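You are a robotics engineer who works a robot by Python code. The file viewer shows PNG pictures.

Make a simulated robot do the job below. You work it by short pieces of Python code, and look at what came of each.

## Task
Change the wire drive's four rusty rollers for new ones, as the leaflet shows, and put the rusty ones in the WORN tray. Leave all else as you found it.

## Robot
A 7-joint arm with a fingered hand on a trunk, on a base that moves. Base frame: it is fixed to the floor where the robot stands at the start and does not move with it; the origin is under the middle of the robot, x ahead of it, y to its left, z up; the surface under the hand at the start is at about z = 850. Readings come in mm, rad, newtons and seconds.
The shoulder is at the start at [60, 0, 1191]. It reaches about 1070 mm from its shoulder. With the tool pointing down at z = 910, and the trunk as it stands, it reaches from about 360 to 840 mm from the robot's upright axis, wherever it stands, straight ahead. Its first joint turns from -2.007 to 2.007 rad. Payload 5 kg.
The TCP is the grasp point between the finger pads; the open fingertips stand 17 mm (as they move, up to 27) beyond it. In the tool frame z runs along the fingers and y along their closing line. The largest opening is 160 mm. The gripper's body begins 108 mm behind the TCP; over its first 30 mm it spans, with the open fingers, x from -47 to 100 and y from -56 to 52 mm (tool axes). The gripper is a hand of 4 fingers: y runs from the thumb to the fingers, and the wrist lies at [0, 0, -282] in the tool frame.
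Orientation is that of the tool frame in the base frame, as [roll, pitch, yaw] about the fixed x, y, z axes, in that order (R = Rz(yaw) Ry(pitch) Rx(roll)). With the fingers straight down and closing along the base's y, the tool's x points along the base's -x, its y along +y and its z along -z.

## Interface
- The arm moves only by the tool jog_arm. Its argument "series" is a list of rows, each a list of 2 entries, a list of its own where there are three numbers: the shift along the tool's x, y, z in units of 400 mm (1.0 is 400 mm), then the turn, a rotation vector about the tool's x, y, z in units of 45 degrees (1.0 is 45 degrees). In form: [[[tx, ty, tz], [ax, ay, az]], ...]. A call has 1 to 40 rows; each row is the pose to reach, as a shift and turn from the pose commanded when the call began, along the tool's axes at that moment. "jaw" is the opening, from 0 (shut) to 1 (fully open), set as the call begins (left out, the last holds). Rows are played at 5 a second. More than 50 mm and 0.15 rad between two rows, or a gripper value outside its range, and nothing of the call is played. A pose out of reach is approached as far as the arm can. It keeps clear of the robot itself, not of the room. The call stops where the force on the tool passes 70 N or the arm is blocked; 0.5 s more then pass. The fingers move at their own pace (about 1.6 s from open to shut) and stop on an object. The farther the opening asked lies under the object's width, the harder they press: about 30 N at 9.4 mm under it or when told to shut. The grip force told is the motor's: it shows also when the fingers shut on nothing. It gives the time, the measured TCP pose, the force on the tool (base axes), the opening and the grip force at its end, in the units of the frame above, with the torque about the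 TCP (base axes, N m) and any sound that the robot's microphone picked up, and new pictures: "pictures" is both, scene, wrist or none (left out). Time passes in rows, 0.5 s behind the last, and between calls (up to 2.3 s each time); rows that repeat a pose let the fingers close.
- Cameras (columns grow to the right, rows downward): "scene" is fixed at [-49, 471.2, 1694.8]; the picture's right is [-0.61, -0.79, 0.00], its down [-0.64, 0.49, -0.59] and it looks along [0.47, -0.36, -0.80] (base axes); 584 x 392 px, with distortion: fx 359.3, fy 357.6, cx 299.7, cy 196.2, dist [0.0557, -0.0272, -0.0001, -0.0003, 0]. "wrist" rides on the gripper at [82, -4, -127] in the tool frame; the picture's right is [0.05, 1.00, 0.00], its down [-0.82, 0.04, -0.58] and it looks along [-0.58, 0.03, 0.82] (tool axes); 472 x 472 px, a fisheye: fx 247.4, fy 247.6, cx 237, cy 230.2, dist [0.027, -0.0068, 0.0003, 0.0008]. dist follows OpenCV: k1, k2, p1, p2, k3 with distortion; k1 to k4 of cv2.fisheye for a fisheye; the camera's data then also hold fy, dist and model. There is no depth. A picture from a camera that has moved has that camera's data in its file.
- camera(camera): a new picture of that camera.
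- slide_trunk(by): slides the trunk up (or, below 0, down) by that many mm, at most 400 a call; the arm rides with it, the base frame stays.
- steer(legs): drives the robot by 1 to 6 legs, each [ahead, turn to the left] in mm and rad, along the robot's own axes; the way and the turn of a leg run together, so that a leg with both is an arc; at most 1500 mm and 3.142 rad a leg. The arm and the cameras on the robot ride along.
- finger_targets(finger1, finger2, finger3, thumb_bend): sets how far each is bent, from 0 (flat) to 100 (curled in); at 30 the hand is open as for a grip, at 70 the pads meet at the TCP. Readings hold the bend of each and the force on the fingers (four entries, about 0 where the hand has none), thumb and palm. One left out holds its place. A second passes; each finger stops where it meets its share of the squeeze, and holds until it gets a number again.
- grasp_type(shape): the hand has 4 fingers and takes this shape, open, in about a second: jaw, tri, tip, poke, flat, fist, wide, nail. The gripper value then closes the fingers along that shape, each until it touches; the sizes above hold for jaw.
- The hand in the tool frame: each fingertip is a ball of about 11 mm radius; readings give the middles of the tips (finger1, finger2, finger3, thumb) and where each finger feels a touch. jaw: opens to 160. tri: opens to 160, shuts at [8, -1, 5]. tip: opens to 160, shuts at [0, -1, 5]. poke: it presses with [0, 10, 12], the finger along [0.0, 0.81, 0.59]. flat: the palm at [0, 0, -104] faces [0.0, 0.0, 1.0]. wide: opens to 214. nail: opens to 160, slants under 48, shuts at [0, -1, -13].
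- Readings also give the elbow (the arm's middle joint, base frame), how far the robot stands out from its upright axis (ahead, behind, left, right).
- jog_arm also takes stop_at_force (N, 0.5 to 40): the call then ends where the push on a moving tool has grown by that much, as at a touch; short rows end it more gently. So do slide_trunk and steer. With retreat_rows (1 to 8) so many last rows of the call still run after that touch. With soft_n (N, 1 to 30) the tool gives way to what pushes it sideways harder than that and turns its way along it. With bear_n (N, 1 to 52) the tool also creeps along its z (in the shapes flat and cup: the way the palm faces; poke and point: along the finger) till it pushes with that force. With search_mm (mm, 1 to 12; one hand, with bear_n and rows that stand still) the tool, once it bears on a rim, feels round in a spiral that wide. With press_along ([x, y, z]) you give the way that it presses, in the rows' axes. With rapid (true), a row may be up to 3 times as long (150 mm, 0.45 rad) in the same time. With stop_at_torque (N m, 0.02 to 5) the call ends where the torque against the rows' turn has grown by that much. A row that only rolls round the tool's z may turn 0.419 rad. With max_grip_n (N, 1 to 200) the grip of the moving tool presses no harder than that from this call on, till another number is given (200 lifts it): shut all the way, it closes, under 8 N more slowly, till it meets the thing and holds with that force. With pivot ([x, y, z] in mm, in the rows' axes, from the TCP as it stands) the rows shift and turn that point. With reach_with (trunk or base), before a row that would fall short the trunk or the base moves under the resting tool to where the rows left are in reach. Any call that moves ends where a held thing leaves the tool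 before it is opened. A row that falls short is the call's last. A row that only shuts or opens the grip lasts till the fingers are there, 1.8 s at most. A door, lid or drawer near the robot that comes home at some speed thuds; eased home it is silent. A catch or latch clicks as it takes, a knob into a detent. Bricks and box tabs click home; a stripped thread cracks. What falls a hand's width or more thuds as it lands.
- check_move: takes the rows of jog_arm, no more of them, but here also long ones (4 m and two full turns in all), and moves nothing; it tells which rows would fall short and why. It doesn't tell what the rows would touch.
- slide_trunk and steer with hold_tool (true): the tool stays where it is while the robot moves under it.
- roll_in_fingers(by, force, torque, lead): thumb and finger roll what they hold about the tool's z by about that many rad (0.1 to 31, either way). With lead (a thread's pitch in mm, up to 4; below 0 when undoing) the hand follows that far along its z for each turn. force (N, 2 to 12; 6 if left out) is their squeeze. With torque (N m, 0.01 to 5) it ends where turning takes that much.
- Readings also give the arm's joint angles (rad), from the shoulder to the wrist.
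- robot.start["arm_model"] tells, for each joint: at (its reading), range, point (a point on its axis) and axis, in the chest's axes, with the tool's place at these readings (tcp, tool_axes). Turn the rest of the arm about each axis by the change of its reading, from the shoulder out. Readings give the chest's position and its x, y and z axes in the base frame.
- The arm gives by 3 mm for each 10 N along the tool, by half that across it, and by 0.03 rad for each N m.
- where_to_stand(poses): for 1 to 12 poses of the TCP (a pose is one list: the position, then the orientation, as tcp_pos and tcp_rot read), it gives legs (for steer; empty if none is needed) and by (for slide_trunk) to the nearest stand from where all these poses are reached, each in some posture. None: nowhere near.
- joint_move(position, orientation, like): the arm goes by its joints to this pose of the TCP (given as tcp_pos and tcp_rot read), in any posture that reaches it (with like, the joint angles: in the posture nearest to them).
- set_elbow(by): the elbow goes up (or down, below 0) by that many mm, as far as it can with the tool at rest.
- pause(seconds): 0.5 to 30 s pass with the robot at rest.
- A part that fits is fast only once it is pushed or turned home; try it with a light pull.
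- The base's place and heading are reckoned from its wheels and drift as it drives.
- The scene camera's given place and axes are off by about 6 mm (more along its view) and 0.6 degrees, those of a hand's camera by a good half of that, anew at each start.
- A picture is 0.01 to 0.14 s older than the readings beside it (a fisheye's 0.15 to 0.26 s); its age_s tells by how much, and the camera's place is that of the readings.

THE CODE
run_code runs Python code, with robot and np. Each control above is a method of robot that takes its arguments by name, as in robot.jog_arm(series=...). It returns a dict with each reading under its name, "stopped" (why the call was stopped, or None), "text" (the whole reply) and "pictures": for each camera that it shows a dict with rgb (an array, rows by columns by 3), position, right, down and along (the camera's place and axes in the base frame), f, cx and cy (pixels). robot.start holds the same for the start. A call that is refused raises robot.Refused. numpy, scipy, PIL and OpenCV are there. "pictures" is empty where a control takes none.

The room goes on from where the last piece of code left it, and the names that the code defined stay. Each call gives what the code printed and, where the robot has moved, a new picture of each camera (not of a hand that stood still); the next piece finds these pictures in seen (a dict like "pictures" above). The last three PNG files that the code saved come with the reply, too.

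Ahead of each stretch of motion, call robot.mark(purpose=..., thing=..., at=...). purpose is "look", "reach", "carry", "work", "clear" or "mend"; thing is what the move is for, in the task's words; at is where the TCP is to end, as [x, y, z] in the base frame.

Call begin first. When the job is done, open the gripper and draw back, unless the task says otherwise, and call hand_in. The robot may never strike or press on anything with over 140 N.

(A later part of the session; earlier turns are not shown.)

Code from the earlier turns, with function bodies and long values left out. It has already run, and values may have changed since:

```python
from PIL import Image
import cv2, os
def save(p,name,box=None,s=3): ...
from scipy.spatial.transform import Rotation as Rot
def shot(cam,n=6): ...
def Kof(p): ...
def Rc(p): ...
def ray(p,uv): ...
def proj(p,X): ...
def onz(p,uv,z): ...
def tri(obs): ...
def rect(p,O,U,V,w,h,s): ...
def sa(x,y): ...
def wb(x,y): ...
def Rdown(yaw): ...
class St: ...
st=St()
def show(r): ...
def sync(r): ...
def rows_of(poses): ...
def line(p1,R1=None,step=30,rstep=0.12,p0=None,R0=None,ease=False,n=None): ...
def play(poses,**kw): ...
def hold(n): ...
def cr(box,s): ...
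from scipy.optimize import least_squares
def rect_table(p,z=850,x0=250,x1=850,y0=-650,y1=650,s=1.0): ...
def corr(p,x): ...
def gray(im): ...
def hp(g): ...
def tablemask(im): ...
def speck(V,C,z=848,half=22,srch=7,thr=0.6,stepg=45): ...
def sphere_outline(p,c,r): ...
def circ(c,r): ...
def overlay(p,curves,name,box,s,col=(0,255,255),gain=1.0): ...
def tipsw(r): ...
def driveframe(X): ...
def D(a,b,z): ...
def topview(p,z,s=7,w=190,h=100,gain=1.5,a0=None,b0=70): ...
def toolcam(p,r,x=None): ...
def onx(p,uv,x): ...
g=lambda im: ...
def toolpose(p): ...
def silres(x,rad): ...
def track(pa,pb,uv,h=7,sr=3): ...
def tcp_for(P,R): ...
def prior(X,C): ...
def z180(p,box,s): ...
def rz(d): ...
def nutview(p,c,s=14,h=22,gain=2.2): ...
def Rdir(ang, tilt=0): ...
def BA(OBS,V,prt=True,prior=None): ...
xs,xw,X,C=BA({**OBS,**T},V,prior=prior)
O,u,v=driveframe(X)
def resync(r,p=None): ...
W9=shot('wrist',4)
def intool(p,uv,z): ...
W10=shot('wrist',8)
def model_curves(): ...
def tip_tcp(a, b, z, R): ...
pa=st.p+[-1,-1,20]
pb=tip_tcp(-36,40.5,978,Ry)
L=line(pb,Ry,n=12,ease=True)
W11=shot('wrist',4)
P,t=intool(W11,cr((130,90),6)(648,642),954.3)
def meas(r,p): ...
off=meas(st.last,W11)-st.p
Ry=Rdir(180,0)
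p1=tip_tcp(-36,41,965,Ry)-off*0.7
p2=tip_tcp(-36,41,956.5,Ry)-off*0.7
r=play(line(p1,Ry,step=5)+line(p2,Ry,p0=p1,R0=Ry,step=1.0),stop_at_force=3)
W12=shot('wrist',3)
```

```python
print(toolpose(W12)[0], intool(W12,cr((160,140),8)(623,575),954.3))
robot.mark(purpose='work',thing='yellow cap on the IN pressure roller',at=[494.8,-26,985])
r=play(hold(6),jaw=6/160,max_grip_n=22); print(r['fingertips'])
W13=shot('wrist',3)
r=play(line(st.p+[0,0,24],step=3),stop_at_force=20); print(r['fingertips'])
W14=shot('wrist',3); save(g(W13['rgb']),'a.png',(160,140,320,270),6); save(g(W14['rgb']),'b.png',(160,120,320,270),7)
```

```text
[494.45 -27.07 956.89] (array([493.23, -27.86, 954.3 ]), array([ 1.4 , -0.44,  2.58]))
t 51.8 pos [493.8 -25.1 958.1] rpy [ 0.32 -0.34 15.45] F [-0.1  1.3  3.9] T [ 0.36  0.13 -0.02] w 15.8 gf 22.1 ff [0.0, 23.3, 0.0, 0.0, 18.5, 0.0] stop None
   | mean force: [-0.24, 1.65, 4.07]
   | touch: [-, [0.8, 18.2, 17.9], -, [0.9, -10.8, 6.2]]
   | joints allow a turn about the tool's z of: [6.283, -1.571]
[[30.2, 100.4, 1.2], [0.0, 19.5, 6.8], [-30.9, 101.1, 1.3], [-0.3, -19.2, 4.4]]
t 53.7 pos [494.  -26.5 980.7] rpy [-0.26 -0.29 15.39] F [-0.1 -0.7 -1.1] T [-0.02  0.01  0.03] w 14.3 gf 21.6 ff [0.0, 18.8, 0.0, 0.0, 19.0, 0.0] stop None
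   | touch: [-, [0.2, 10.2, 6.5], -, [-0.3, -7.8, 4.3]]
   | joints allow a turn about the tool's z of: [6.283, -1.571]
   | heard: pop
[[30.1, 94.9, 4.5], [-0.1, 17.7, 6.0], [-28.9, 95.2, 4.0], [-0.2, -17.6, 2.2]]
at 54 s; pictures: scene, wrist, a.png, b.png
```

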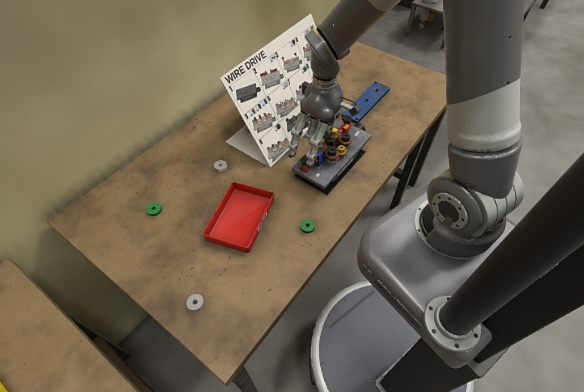

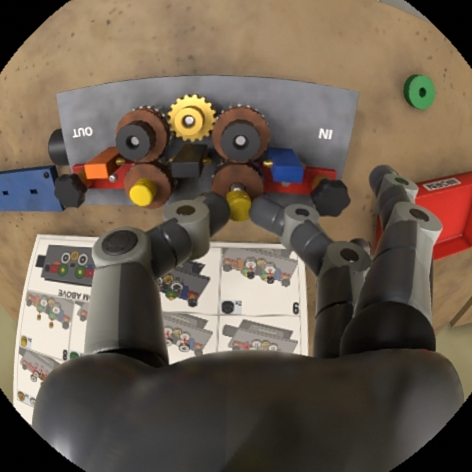

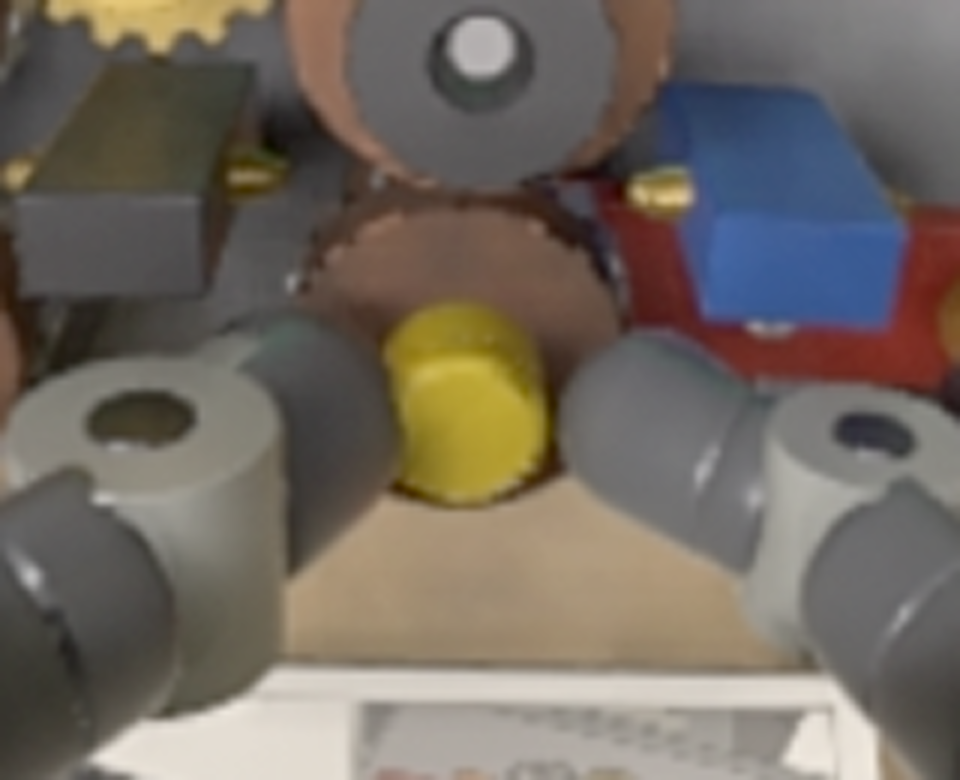

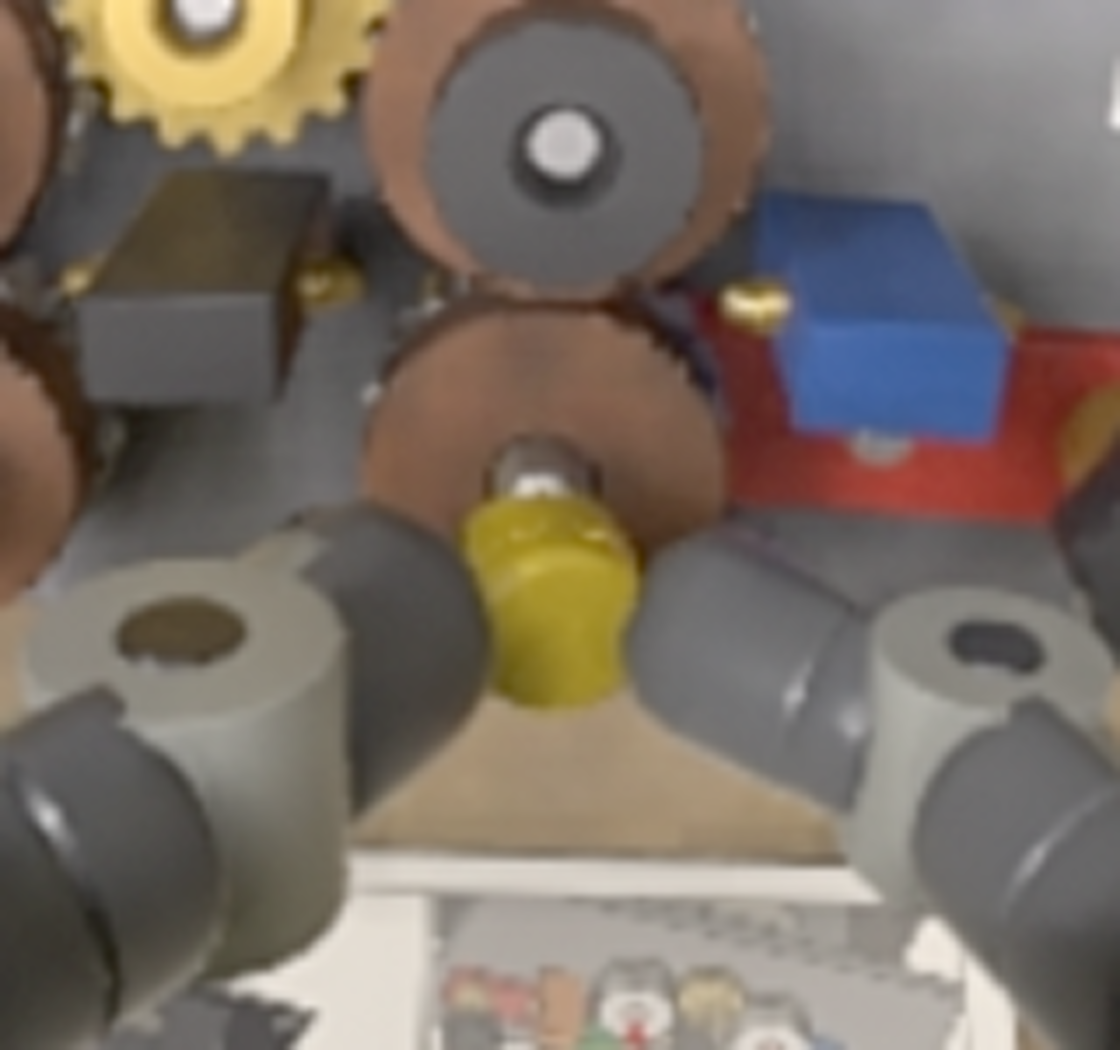

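```python
def path(wps,R1=None,vmax=38,rmax=0.13,rad=30,rspan=(0,1),acc=12,vend=0,R0=None,p0=None):
    """rounded polyline from the commanded pose through wps, trapezoid speed; turn spread over rspan of the way"""
    P=[st.p.copy() if p0 is None else np.array(p0,float)]+[np.array(w,float) for w in wps]; R0=st.R if R0 is None else R0; R1=R0 if R1 is None else R1
    pts=[P[0]]
    for i in range(1,len(P)-1):
        a,b,c=P[i-1:i+2]; la=np.linalg.norm(b-a);lc=np.linalg.norm(c-b)
        q0=b+(a-b)/la*min(rad,la*(.9 if i==1 else .5)); q1=b+(c-b)/lc*min(rad,lc*(.9 if i==len(P)-2 else .5))
        pts+=[(1-t)**2*q0+2*t*(1-t)*b+t*t*q1 for t in np.linspace(0,1,12)]
    pts.append(P[-1]); pts=np.array(pts); s=np.r_[0,np.cumsum(np.linalg.norm(np.diff(pts,axis=0),axis=1)+1e-9)]
    S=np.linspace(0,s[-1],600); Q=np.c_[[np.interp(S,s,pts[:,k]) for k in range(3)]].T
    a=(R0.inv()*R1).as_rotvec() if isinstance(R1,Rot) else None
    fr=np.clip((S/s[-1]-rspan[0])/(rspan[1]-rspan[0]),0,1); fr=0.5*fr+0.5*fr*fr*(3-2*fr)
    ds=S[1]-S[0]; vv=np.minimum.reduce([np.full(600,float(vmax)),np.sqrt(2*acc*S+9),np.sqrt(2*acc*(S[-1]-S)+max(vend,2)**2),rmax*ds/np.maximum(np.gradient(fr)*np.linalg.norm(a),1e-9)])
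    t=np.r_[0,np.cumsum(ds/((vv[1:]+vv[:-1])/2))]; n=int(np.ceil(t[-1])); tt=np.arange(1,n+1)*t[-1]/n
    return [(np.array([np.interp(x,t,Q[:,k]) for k in range(3)]),R0*Rot.from_rotvec(a*np.interp(x,t,fr))) for x in tt]
def chk(poses):
    c=robot.check_move(series=rows_of(poses[-40:] if len(poses)>40 else poses)); print('check:',c['text'][:400])
Ry=Rdir(180,0)
pt=tip_tcp(0,-95,880,Ry)
L=path([st.p+[0,0,12],[pt[0],pt[1],992],pt],Ry,rad=45); print(len(L)); chk(L+[(pt-[0,0,14],Ry)])
Image.fromarray(np.hstack([g(cv2.resize(W14['rgb'][175:235,205:275],None,fx=10,fy=10,interpolation=cv2.INTER_CUBIC))])).save('a.png')
for q in L: print(np.array([(q[0]-O)@u,(q[0]-O)@v,q[0][2]]))
```

```text
10
check: every row is in reach
fingertips at the last pose, as now bent (base frame): [[318.0, -18.0, 860.0], [368.0, -85.0, 859.0], [376.0, -2.0, 860.0], [377.0, -118.0, 862.0]]
[-37.36  38.72 989.44]
[-32.77  22.14 993.51]
[-25.33  -4.68 994.04]
[-16.1  -38.   993.29]
[ -6.92 -71.12 989.48]
[ -0.93 -92.74 964.83]
[ -0.3  -95.   930.68]
[ -0.3  -95.   903.74]
[ -0.3  -95.   886.85]
[ -0.3 -95.  880. ]
at 54 s; pictures: scene, wrist, a.png
```

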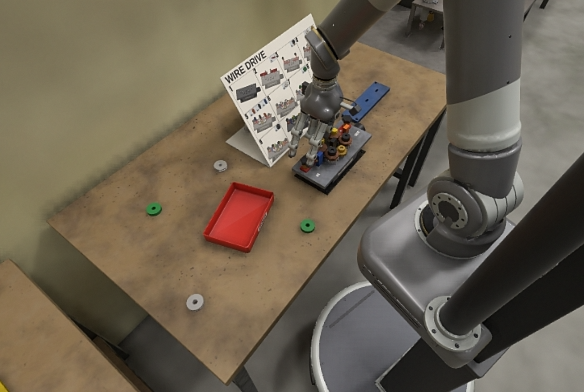

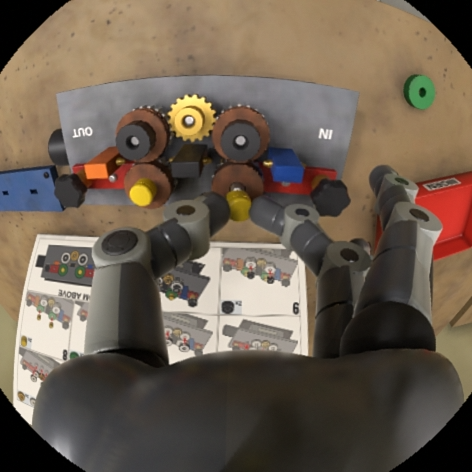

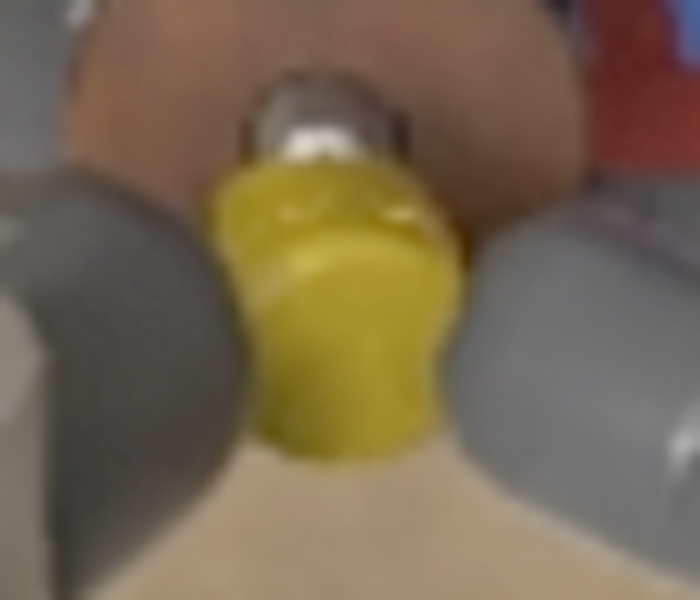

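```python
robot.mark(purpose='carry',thing='yellow cap (IN) to the table',at=[float(pt[0]),float(pt[1]),868])
pt=tip_tcp(0,-95,876,Ry)
r=play(path([st.p+[0,0,12],[pt[0],pt[1],992],pt],Ry,rad=45,vmax=32,acc=9))
r=play(line(pt-[0,0,14],step=1.2),stop_at_force=2.5); print(r['fingertips'])
W15=shot('wrist',3); save(g(W15['rgb']),'a.png',(160,140,320,270),7); print(toolpose(W15)[0])
```

```text
t 56.4 pos [373.1 -99.5 873.5] rpy [-0.44  0.06 15.5 ] F [0.3 0.4 0.1] T [-0.02  0.02  0.04] w 14.3 gf 22.2 ff [0.0, 18.3, 0.0, 0.0, 18.3, 0.0] stop None
   | touch: [-, [-0.4, 10.3, 6.1], -, [0.5, -7.7, 5.2]]
   | joints allow a turn about the tool's z of: [6.283, -1.745]
t 58.5 pos [ 371.7 -101.5  868.2] rpy [-0.44  0.11 15.5 ] F [0.  0.6 1.7] T [0.03 0.02 0.03] w 14.9 gf 22.1 ff [0.1, 20.1, 0.0, 0.0, 20.1, 0.1] stop stopped in row 8: the force on the tool changed by as much as was asked; the commanded pose now lies on the row's line, as far along as the tool got
   | touch: [-, [-0.4, 9.3, 5.5], -, [0.2, -8.3, 4.4]]
   | joints allow a turn about the tool's z of: [6.283, -1.745]
   | stopped in row 8: the force on the tool changed by as much as was asked; the commanded pose now lies on the row's line, as far along as the tool got
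[[30.1, 94.9, 4.5], [-0.1, 17.7, 6.0], [-28.9, 95.2, 4.0], [-0.2, -17.6, 2.2]]
[ 372.77 -102.32  866.87]
at 58 s; pictures: scene, wrist, a.png
```

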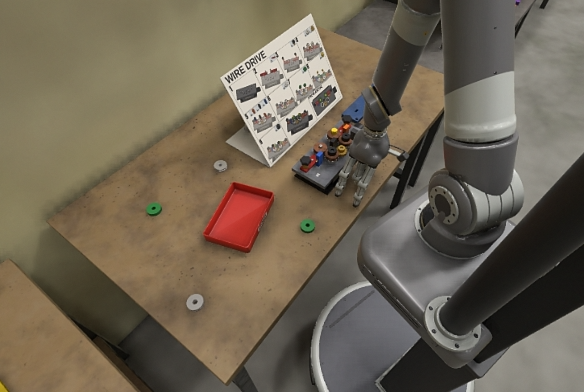

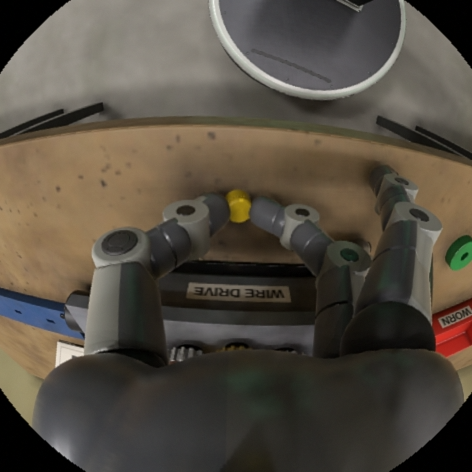

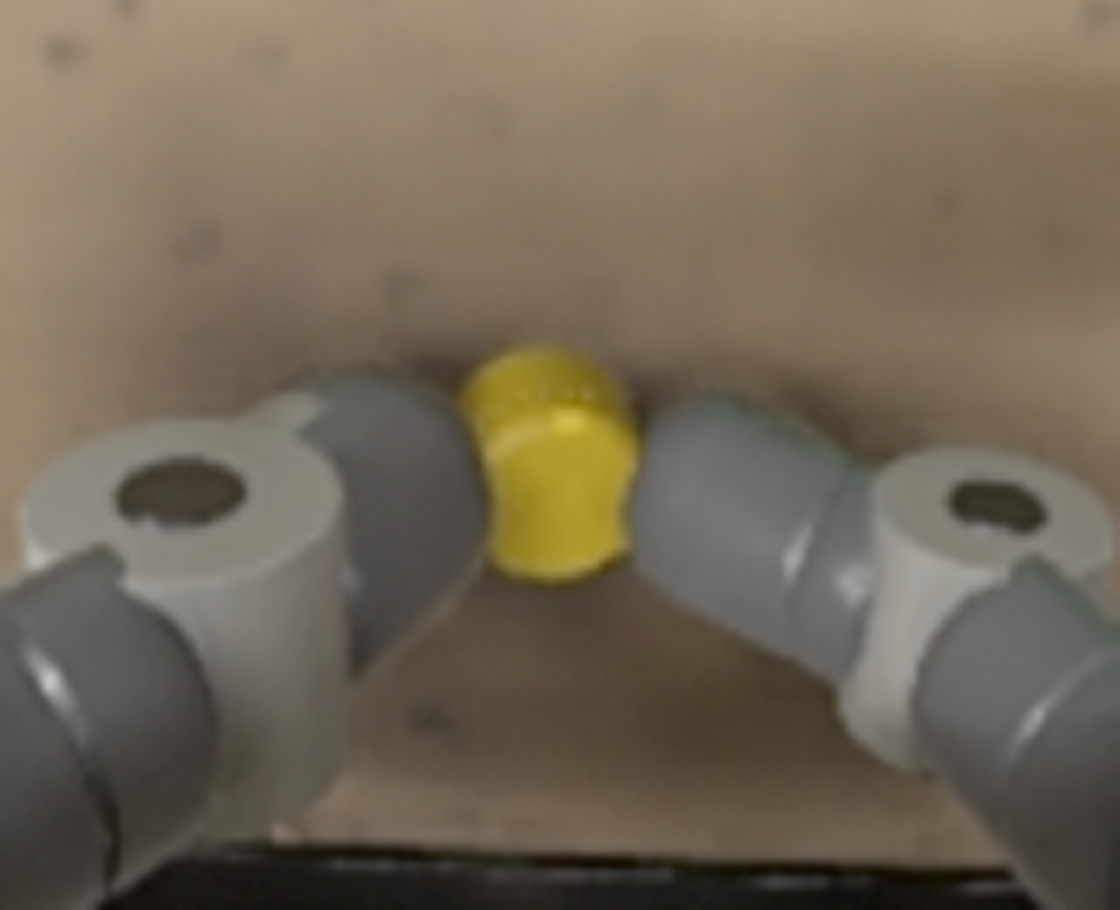

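```python
def playlong(L,**kw):
    assert len(L)<=40,len(L)
    return play(L,**kw)
YC={'IN':toolpose(W15)[0].copy()}
robot.mark(purpose='clear',thing='yellow cap (IN)',at=[372,-101.5,900])
r=play(line(st.p+[0,0,1.5],n=3),jaw=26/160)
Ro=Rdir(0.5,0)
pb=tip_tcp(36,41,978,Ro)
robot.mark(purpose='reach',thing='yellow cap on the OUT pressure roller',at=list(map(float,tip_tcp(36,41,959,Ro))))
L=path([[st.p[0],st.p[1],1000],[pb[0],pb[1],1000],pb],Ro,rad=45,rspan=(0.36,0.97),rmax=0.145,vmax=32,acc=9); print(len(L),(Ro*Rdown(0).inv()).as_euler('xyz',degrees=True),[round(float((q[1]*Rdown(0).inv()).as_euler('xyz',degrees=True)[2])) for q in L]); chk(L)
print([round(float(q[0][2])) for q in L])
```

```text
t 60.2 pos [ 372.1 -101.2  868.7] rpy [-0.44  0.06 15.5 ] F [-0.2  0.5  0.5] T [0.02 0.   0.02] w 26.2 gf 0.0 ff [0.1, 0.0, 0.0, 0.1, 0.0, 0.1] stop None
   | joints allow a turn about the tool's z of: [6.283, -1.745]
28 [   0.      0.   -164.03] [16, 16, 16, 16, 12, 4, -4, -12, -20, -28, -36, -44, -52, -61, -69, -77, -85, -93, -101, -109, -117, -125, -133, -141, -149, -157, -164, -164]
check: every row is in reach
fingertips at the last pose, as now bent (base frame): [[575.0, -201.0, 986.0], [520.0, -120.0, 972.0], [518.0, -218.0, 987.0], [507.0, -74.0, 974.0]]
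[877, 893, 917, 947, 971, 981, 988, 993, 996, 998, 999, 1000, 1000, 1000, 1000, 1000, 1000, 1000, 1000, 1000, 1000, 1000, 1000, 999, 997, 993, 984, 978]
at 60 s; pictures: scene, wrist
```

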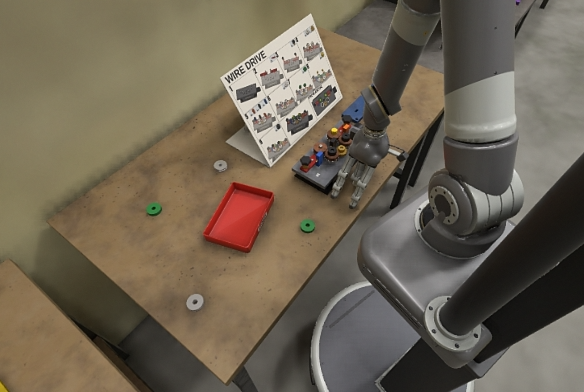

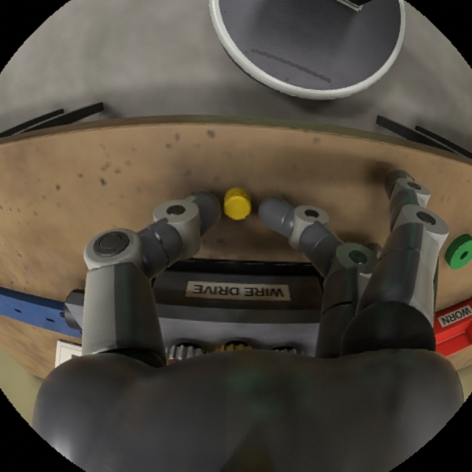

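```python
Wc=shot('wrist',3); YC['IN']=onz(corr(Wc,xw),np.array([237.3,206.5]),863.5); print(YC); save(g(Wc['rgb']),'b.png',(207,176,267,236),8)
r=play(L+[L[-1]]*2); print(r['fingertips'],r['joint angles'])
W16=shot('wrist',4); overlay(corr(W16,xw),model_curves(),'a.png',(130,110,350,310),6,gain=1.5); print(toolpose(W16)[0],st.p)
```

```text
{'IN': array([ 369.54, -102.85,  863.5 ])}
t 66.3 pos [514.8 -98.  978.6] rpy [  -0.03   -0.06 -163.73] F [ 0.4  0.6 -0.2] T [ 0.02  0.01 -0.01] w 27.1 gf 0.0 ff [0.1, 0.0, 0.0, 0.0, 0.0, 0.0] stop None
   | mean force: [0.0, 0.06, -0.93]
   | joints allow a turn about the tool's z of: [4.189, -4.363]
[[29.5, 125.6, -14.3], [0.7, 23.0, 6.3], [-30.2, 124.2, -14.0], [-0.4, -26.7, 3.0]] [-0.192, 0.419, -0.468, 2.058, 0.059, 0.846, 0.614]
[514.08 -96.55 977.99] [513.57 -97.94 978.  ]
at 66 s; pictures: scene, wrist, b.png, a.png
```

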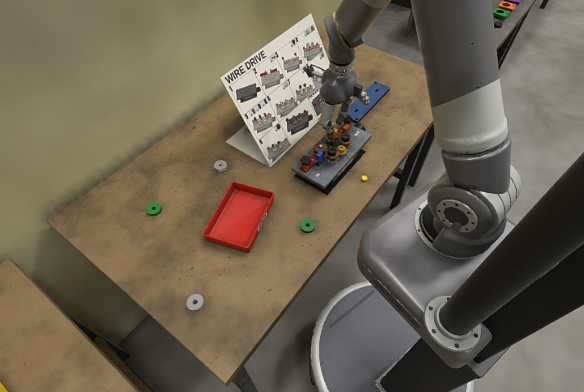

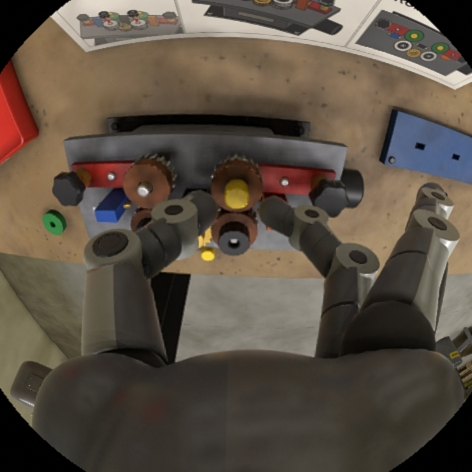

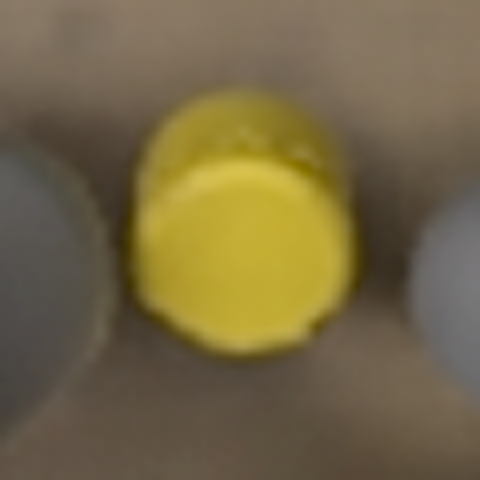

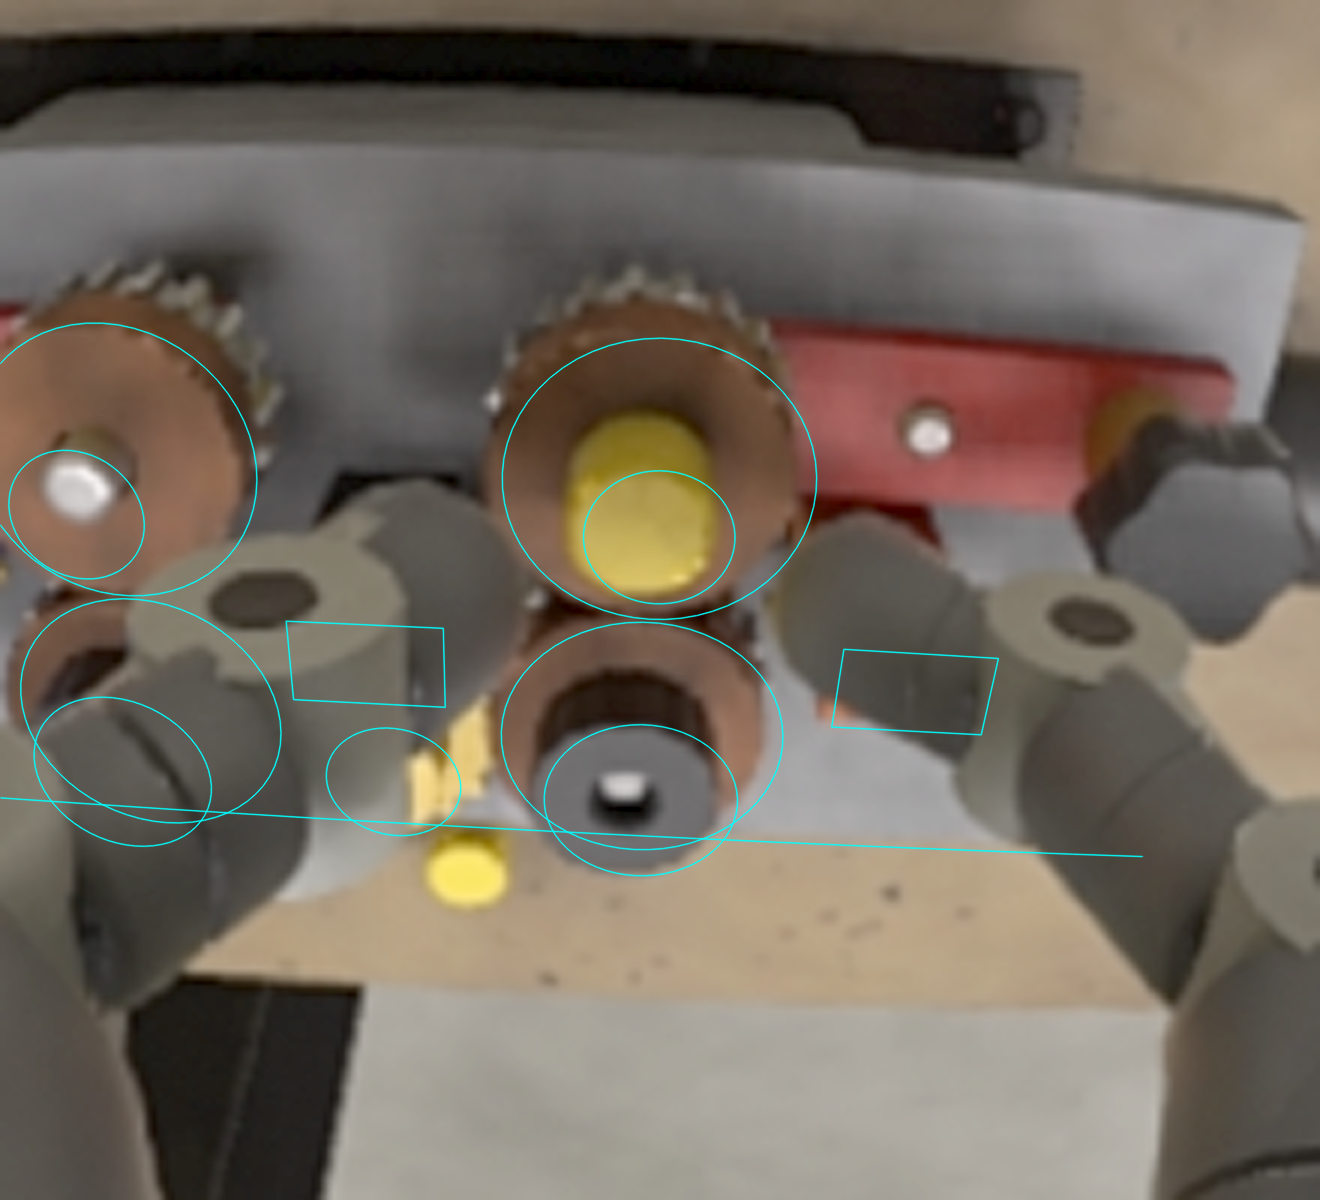

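```python
P,t=intool(W16,cr((130,110),6)(641,532),954.3); print(P,t)
d=st.R.apply([t[0],t[1]+0.0,0]); d[2]=0; print(d)
p1=st.p+d; p1[2]=964; p2=p1.copy(); p2[2]=959
r=play(line(p1,step=5)+line(p2,p0=p1,step=1.3)+[(p2,st.R)],jaw=22/160,stop_at_force=3); print(r['fingertips'])
W17=shot('wrist',3); save(g(W17['rgb']),'a.png',(160,140,320,270),7)
```

```text
[513.2  -95.47 954.3 ] [-0.48 -1.18 23.7 ]
[-0.78  1.    0.  ]
t 68.1 pos [514.2 -95.8 961.2] rpy [  -0.03   -0.06 -163.73] F [-0.6 -0.5  2.4] T [-0.01  0.   -0.04] w 22.6 gf 0.1 ff [0.0, 1.5, 0.1, 0.0, 0.1, 0.0] stop None
   | touch: [-, [-0.5, 20.5, 17.8], -, -]
   | joints allow a turn about the tool's z of: [4.014, -4.538]
[[29.5, 125.6, -14.3], [0.6, 21.9, 6.3], [-30.2, 124.2, -14.0], [-0.1, -23.8, 4.7]]
at 68 s; pictures: scene, wrist, a.png
```

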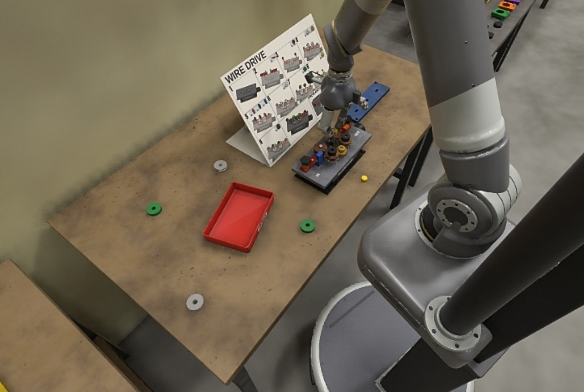

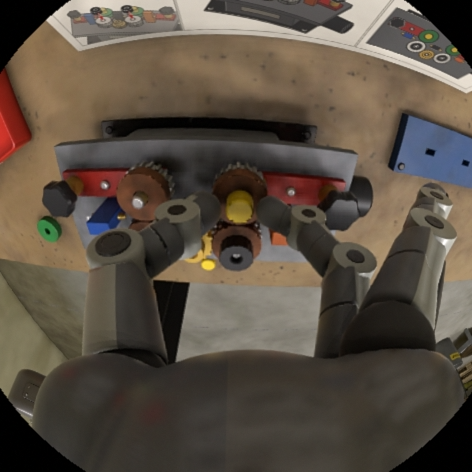

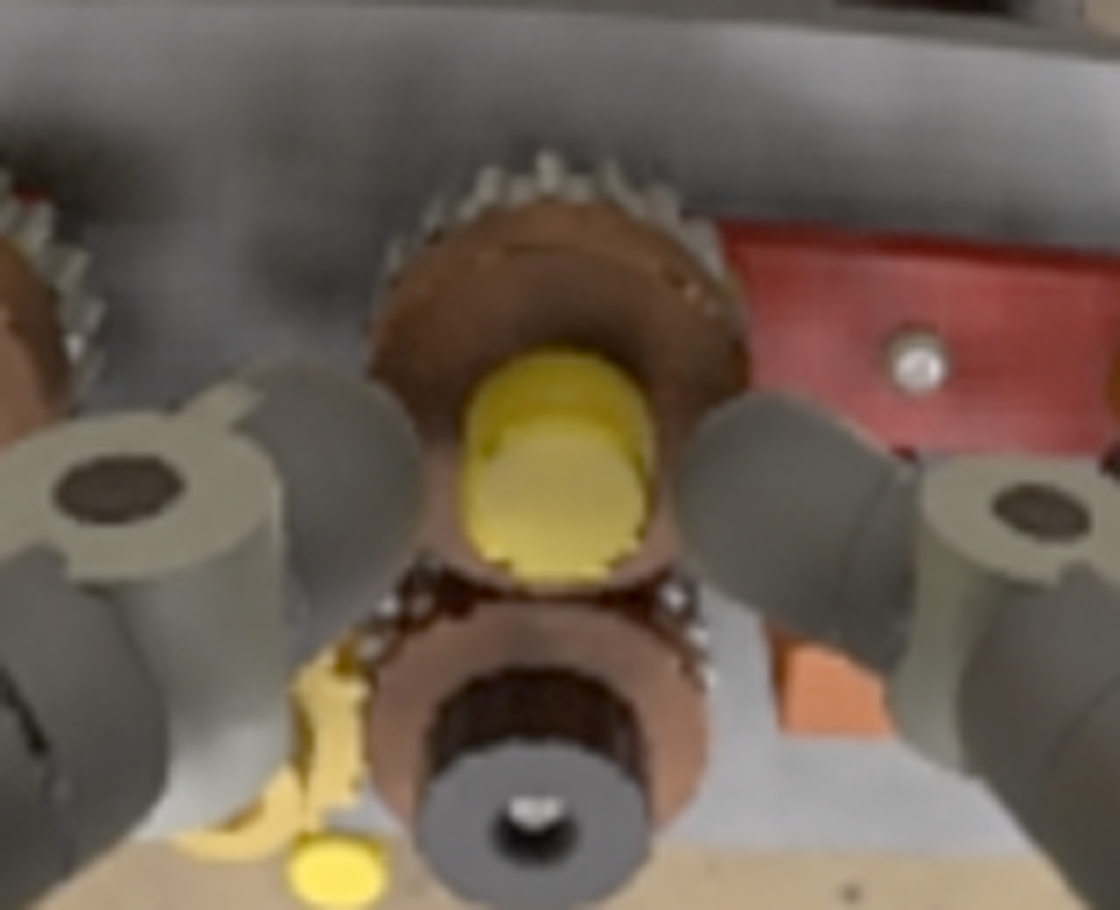

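```python
robot.mark(purpose='work',thing='yellow cap on the OUT pressure roller',at=[514,-96,984])
r=play(hold(5),jaw=6/160,max_grip_n=22); print(r['fingertips'])
r=play(line(st.p+[0,0,24],step=3),stop_at_force=20); print(r['fingertips'])
W18=shot('wrist',3); save(g(W18['rgb']),'a.png',(160,140,320,270),7)
```

```text
t 70.1 pos [513.8 -95.5 958.9] rpy [   0.03   -0.06 -163.73] F [0.  0.3 0.3] T [-0.03 -0.02  0.02] w 15.0 gf 22.0 ff [0.0, 20.5, 0.0, 0.0, 20.1, 0.0] stop None
   | mean force: [0.07, 0.29, 0.92]
   | touch: [-, [-0.4, 9.7, 5.6], -, [0.3, -8.6, 3.7]]
   | joints allow a turn about the tool's z of: [4.014, -4.538]
[[29.8, 96.0, 3.8], [-0.1, 17.9, 4.9], [-29.7, 98.6, 3.4], [0.0, -18.0, 4.0]]
t 72.1 pos [512.8 -95.9 983.6] rpy [  -0.03    0.   -163.73] F [0.2 0.1 0.8] T [ 0.01 -0.02  0.  ] w 14.7 gf 22.6 ff [0.0, 20.0, 0.0, 0.1, 20.1, 0.1] stop None
   | touch: [-, [-1.2, 9.9, 5.0], -, [-0.1, -7.5, 4.3]]
   | joints allow a turn about the tool's z of: [4.189, -4.363]
   | heard: pop
[[29.5, 93.7, 4.1], [0.9, 16.8, 6.3], [-29.7, 98.6, 3.4], [-0.2, -16.5, 2.5]]
at 72 s; pictures: scene, wrist, a.png
```

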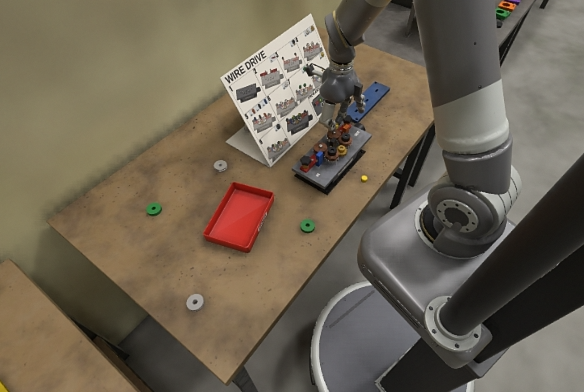

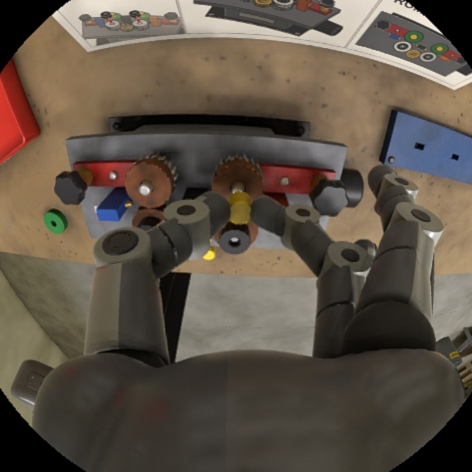

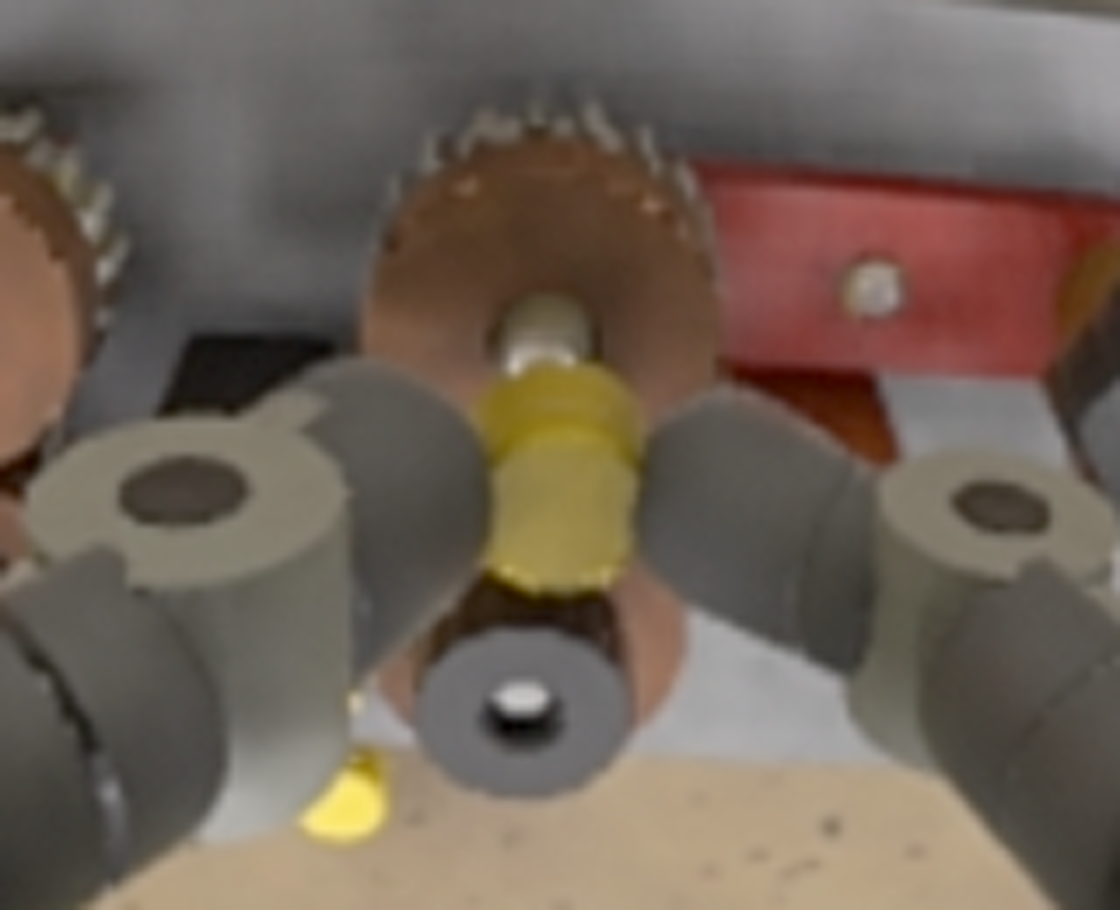

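```python
pt=tip_tcp(75,-95,877,Ro)
robot.mark(purpose='carry',thing='yellow cap (OUT) to the table',at=[float(pt[0]),float(pt[1]),868])
r=play(path([st.p+[0,0,11],[pt[0],pt[1],994],pt],Ro,rad=45,vmax=32,acc=9))
r=play(line(pt-[0,0,14],step=1.2),stop_at_force=2.5); print(r['fingertips'])
W19=shot('wrist',3); save(g(W19['rgb']),'a.png',(160,140,320,270),7); print(toolpose(W19)[0])
```

```text
t 74.6 pos [ 393.9 -171.2  877.1] rpy [  -0.03   -0.17 -163.73] F [ 0.1 -0.4 -0.3] T [-0.03 -0.01 -0.01] w 14.7 gf 22.2 ff [0.0, 19.7, 0.1, 0.0, 19.8, 0.1] stop None
   | touch: [-, [-1.0, 10.6, 4.4], -, [0.4, -8.0, 2.7]]
   | joints allow a turn about the tool's z of: [3.665, -4.538]
t 77.0 pos [ 394.6 -170.3  869.4] rpy [  -0.03   -0.06 -163.73] F [ 1.2 -0.3  1.6] T [ 0.03  0.   -0.05] w 13.8 gf 22.3 ff [0.0, 19.8, 0.0, 0.1, 21.8, 0.1] stop stopped in row 9: the force on the tool changed by as much as was asked; the commanded pose now lies on the row's line, as far along as the tool got
   | touch: [-, [-0.6, 10.1, 4.9], -, [-0.5, -9.0, 5.3]]
   | joints allow a turn about the tool's z of: [3.665, -4.538]
   | stopped in row 9: the force on the tool changed by as much as was asked; the commanded pose now lies on the row's line, as far along as the tool got
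[[29.5, 93.7, 4.1], [0.9, 16.8, 6.3], [-29.7, 98.6, 3.4], [-0.2, -16.5, 2.5]]
[ 394.3  -171.67  867.86]
at 77 s; pictures: scene, wrist, a.png
```

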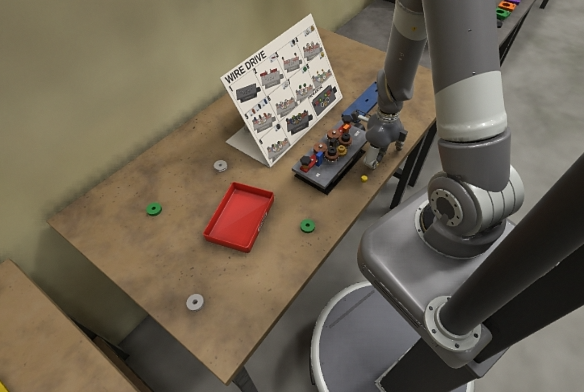

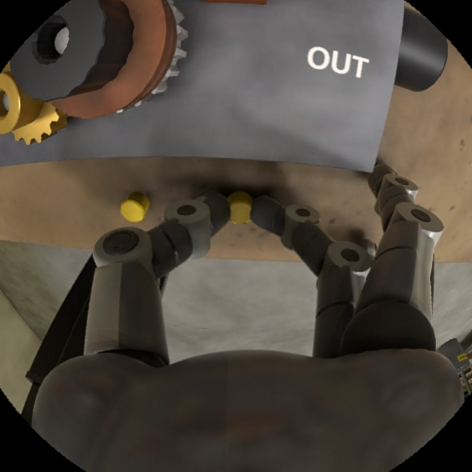

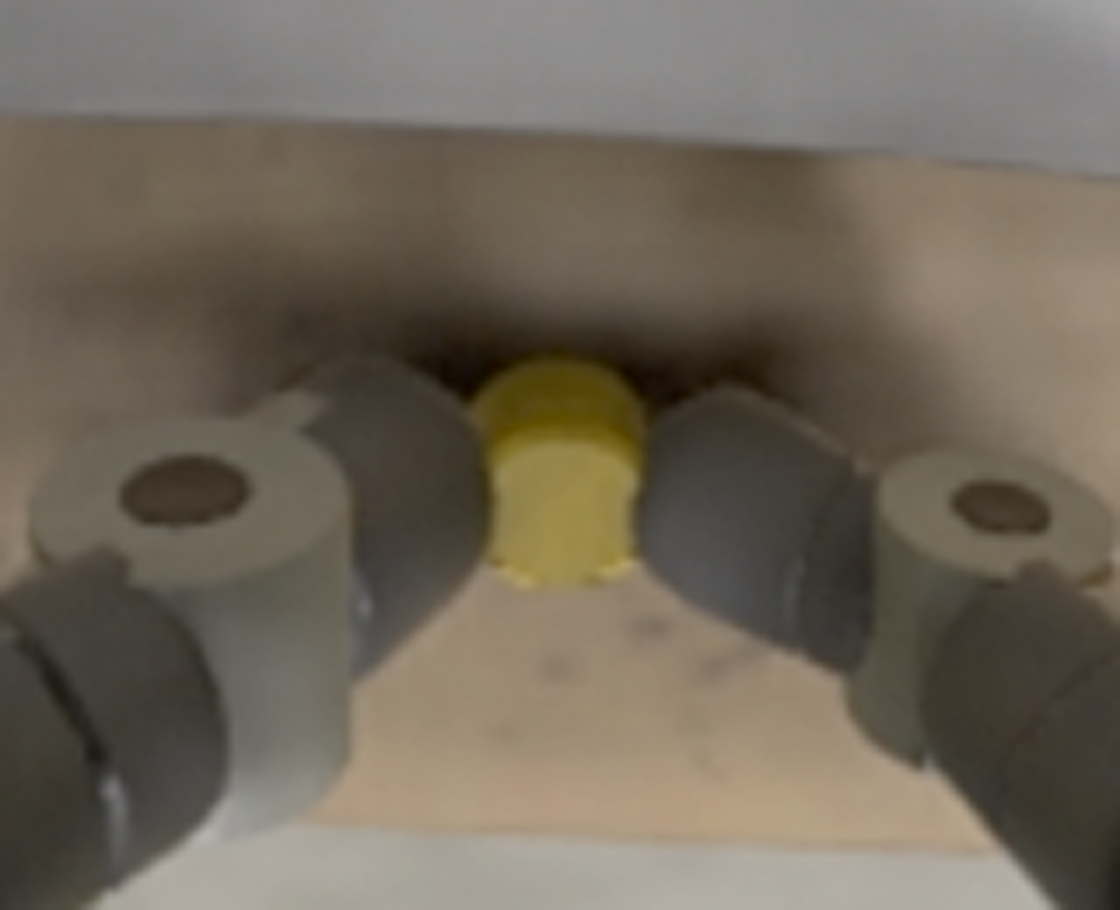

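```python
robot.mark(purpose='clear',thing='yellow cap (OUT)',at=[394.5,-170.5,900])
r=play(line(st.p+[0,0,1.2],n=3),jaw=32/160,max_grip_n=200)
W20=shot('wrist',8); save(g(W20['rgb']),'a.png',(0,0,200,160),7); save(g(W20['rgb']),'b.png',(207,176,267,236),8)
```

```text
t 78.9 pos [ 394.  -171.   870.2] rpy [  -0.03   -0.06 -163.73] F [-0.2 -0.3  0.1] T [-0.01  0.02  0.02] w 31.7 gf 0.0 ff [0.0, 0.0, 0.0, 0.0, 0.0, 0.0] stop None
   | joints allow a turn about the tool's z of: [3.665, -4.538]
at 79 s; pictures: scene, wrist, a.png, b.png
```

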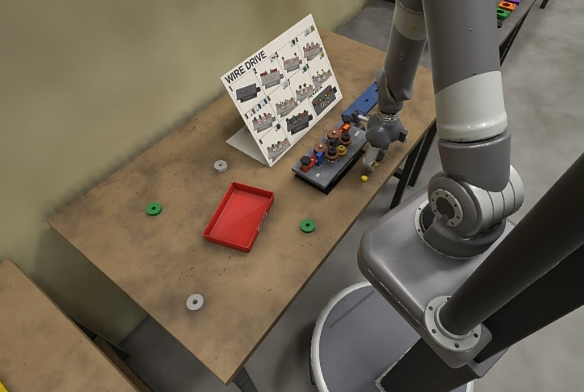

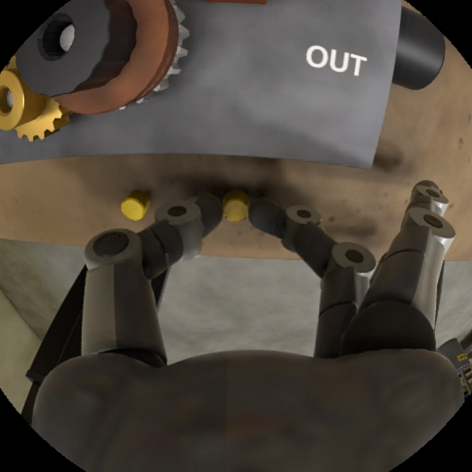

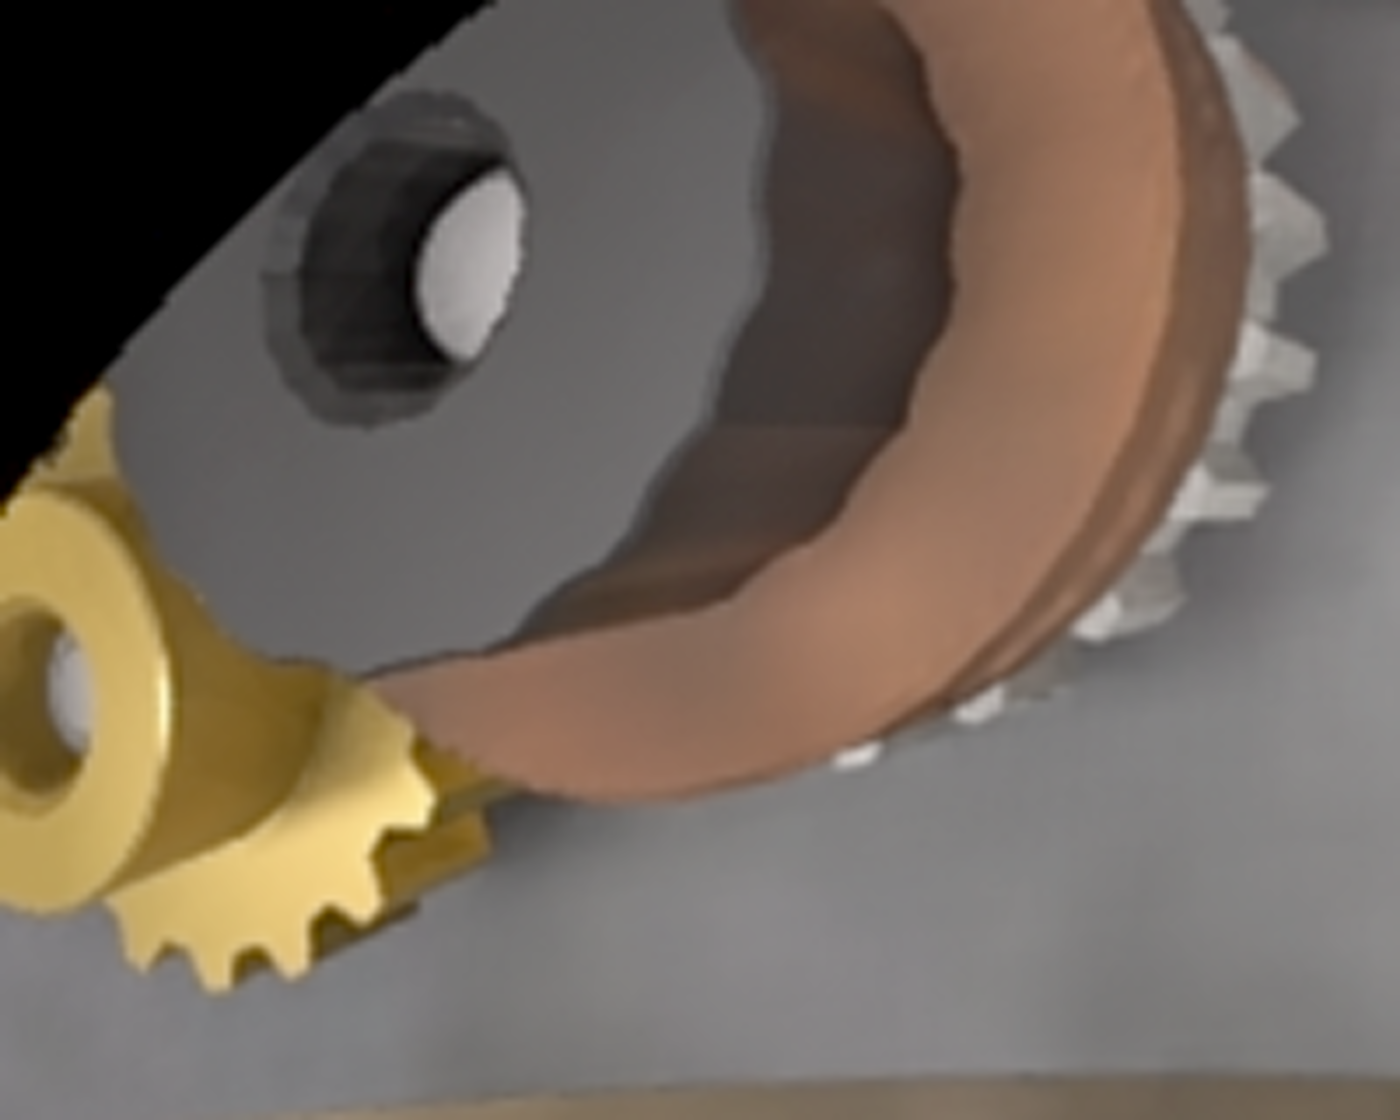

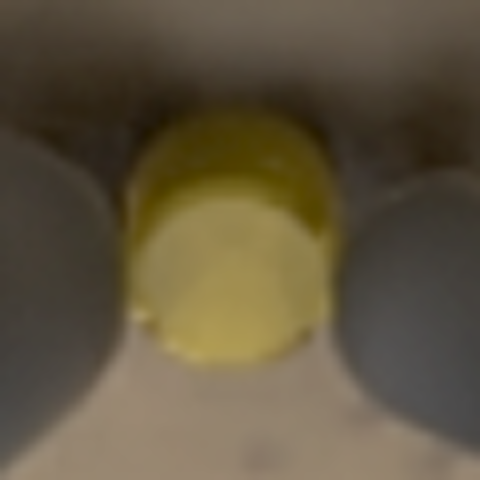

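```python
k=cr((0,0),7)
E={'nut_top':(13.0,[(762,100),(762,240),(715,420),(640,520),(530,620),(380,672),(250,650),(150,560),(112,420)]),
'nut_bot':(13.0,[(925,70),(955,200),(950,320),(905,430),(835,520),(730,600)]),
'rol_top':(20.0,[(1160,50),(1180,200),(1165,330),(1110,470),(1030,590),(930,690),(800,765),(650,795),(520,785)]),
'rol_bot':(20.0,[(1205,40),(1245,160),(1250,270),(1228,380),(1175,500)]),
'bore':(5.3,[(420,92),(500,130),(528,230),(470,365),(370,428),(290,380),(265,280),(310,170)]),
'hub':(10.0,[(60,500),(130,570),(168,680),(150,820),(60,910)]),
'gear_top':(22.0,[(1262,185),(1245,345),(1192,492),(1100,618),(975,712),(855,755)]),
'gear_bot':(22.0,[(1325,235),(1313,372),(1262,500)]),
'brass_top':(17.5,[(435,800),(375,915),(295,975),(218,988),(145,965)])}
names=list(E)
def f(x):
    p=corr(corr(W20,xw),x[:6]); out=[x[:3]/1.5,x[3:6]/.004]
    for i,n in enumerate(names):
        c=D(0,-10,0) if n in('hub','brass_top') else D(36,0,0)
        Pw=onz(p,np.array([k(*q) for q in E[n][1]]),x[6+i]); rad=x[6+len(names)+i]
        out.append((np.linalg.norm(Pw[:,:2]-c[:2],axis=1)-rad)/.2); out.append([(rad-E[n][0])/(0.2 if n[:3] in('rol','hub') else 1)])
    z=dict(zip(names,x[6:])); rr=dict(zip(names,x[6+len(names):]))
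    out.append([(z['nut_bot']-z['rol_top'])/.2,(z['bore']-z['nut_top'])/.2,(rr['nut_top']-rr['nut_bot'])/.05,(rr['gear_top']-rr['gear_bot'])/.05,(rr['rol_top']-rr['rol_bot'])/.05])
    return np.concatenate(out)
s=least_squares(f,np.r_[np.zeros(6),954,940,940,930,954,940,928,920,928,[E[n][0] for n in names]])
print(s.x[:3],s.cost); [print(n,s.x[6+i].round(1),s.x[6+len(names)+i].round(1)) for i,n in enumerate(names)]
YC['OUT']=onz(corr(W20,xw),np.array(cr((207,176),8)(232,275)),863.5); print(YC)
```

```text
[2.46 0.79 0.54] 19.79711766817253
nut_top 952.8 12.7
nut_bot 938.3 12.7
rol_top 938.1 19.9
rol_bot 927.1 19.9
bore 952.8 5.0
hub 938.3 9.8
gear_top 927.6 20.5
gear_bot 914.3 20.5
brass_top 926.3 17.8
{'IN': array([ 369.54, -102.85,  863.5 ]), 'OUT': array([ 394.97, -168.52,  863.5 ])}
at 79 s; pictures: none, as the robot has not moved
```

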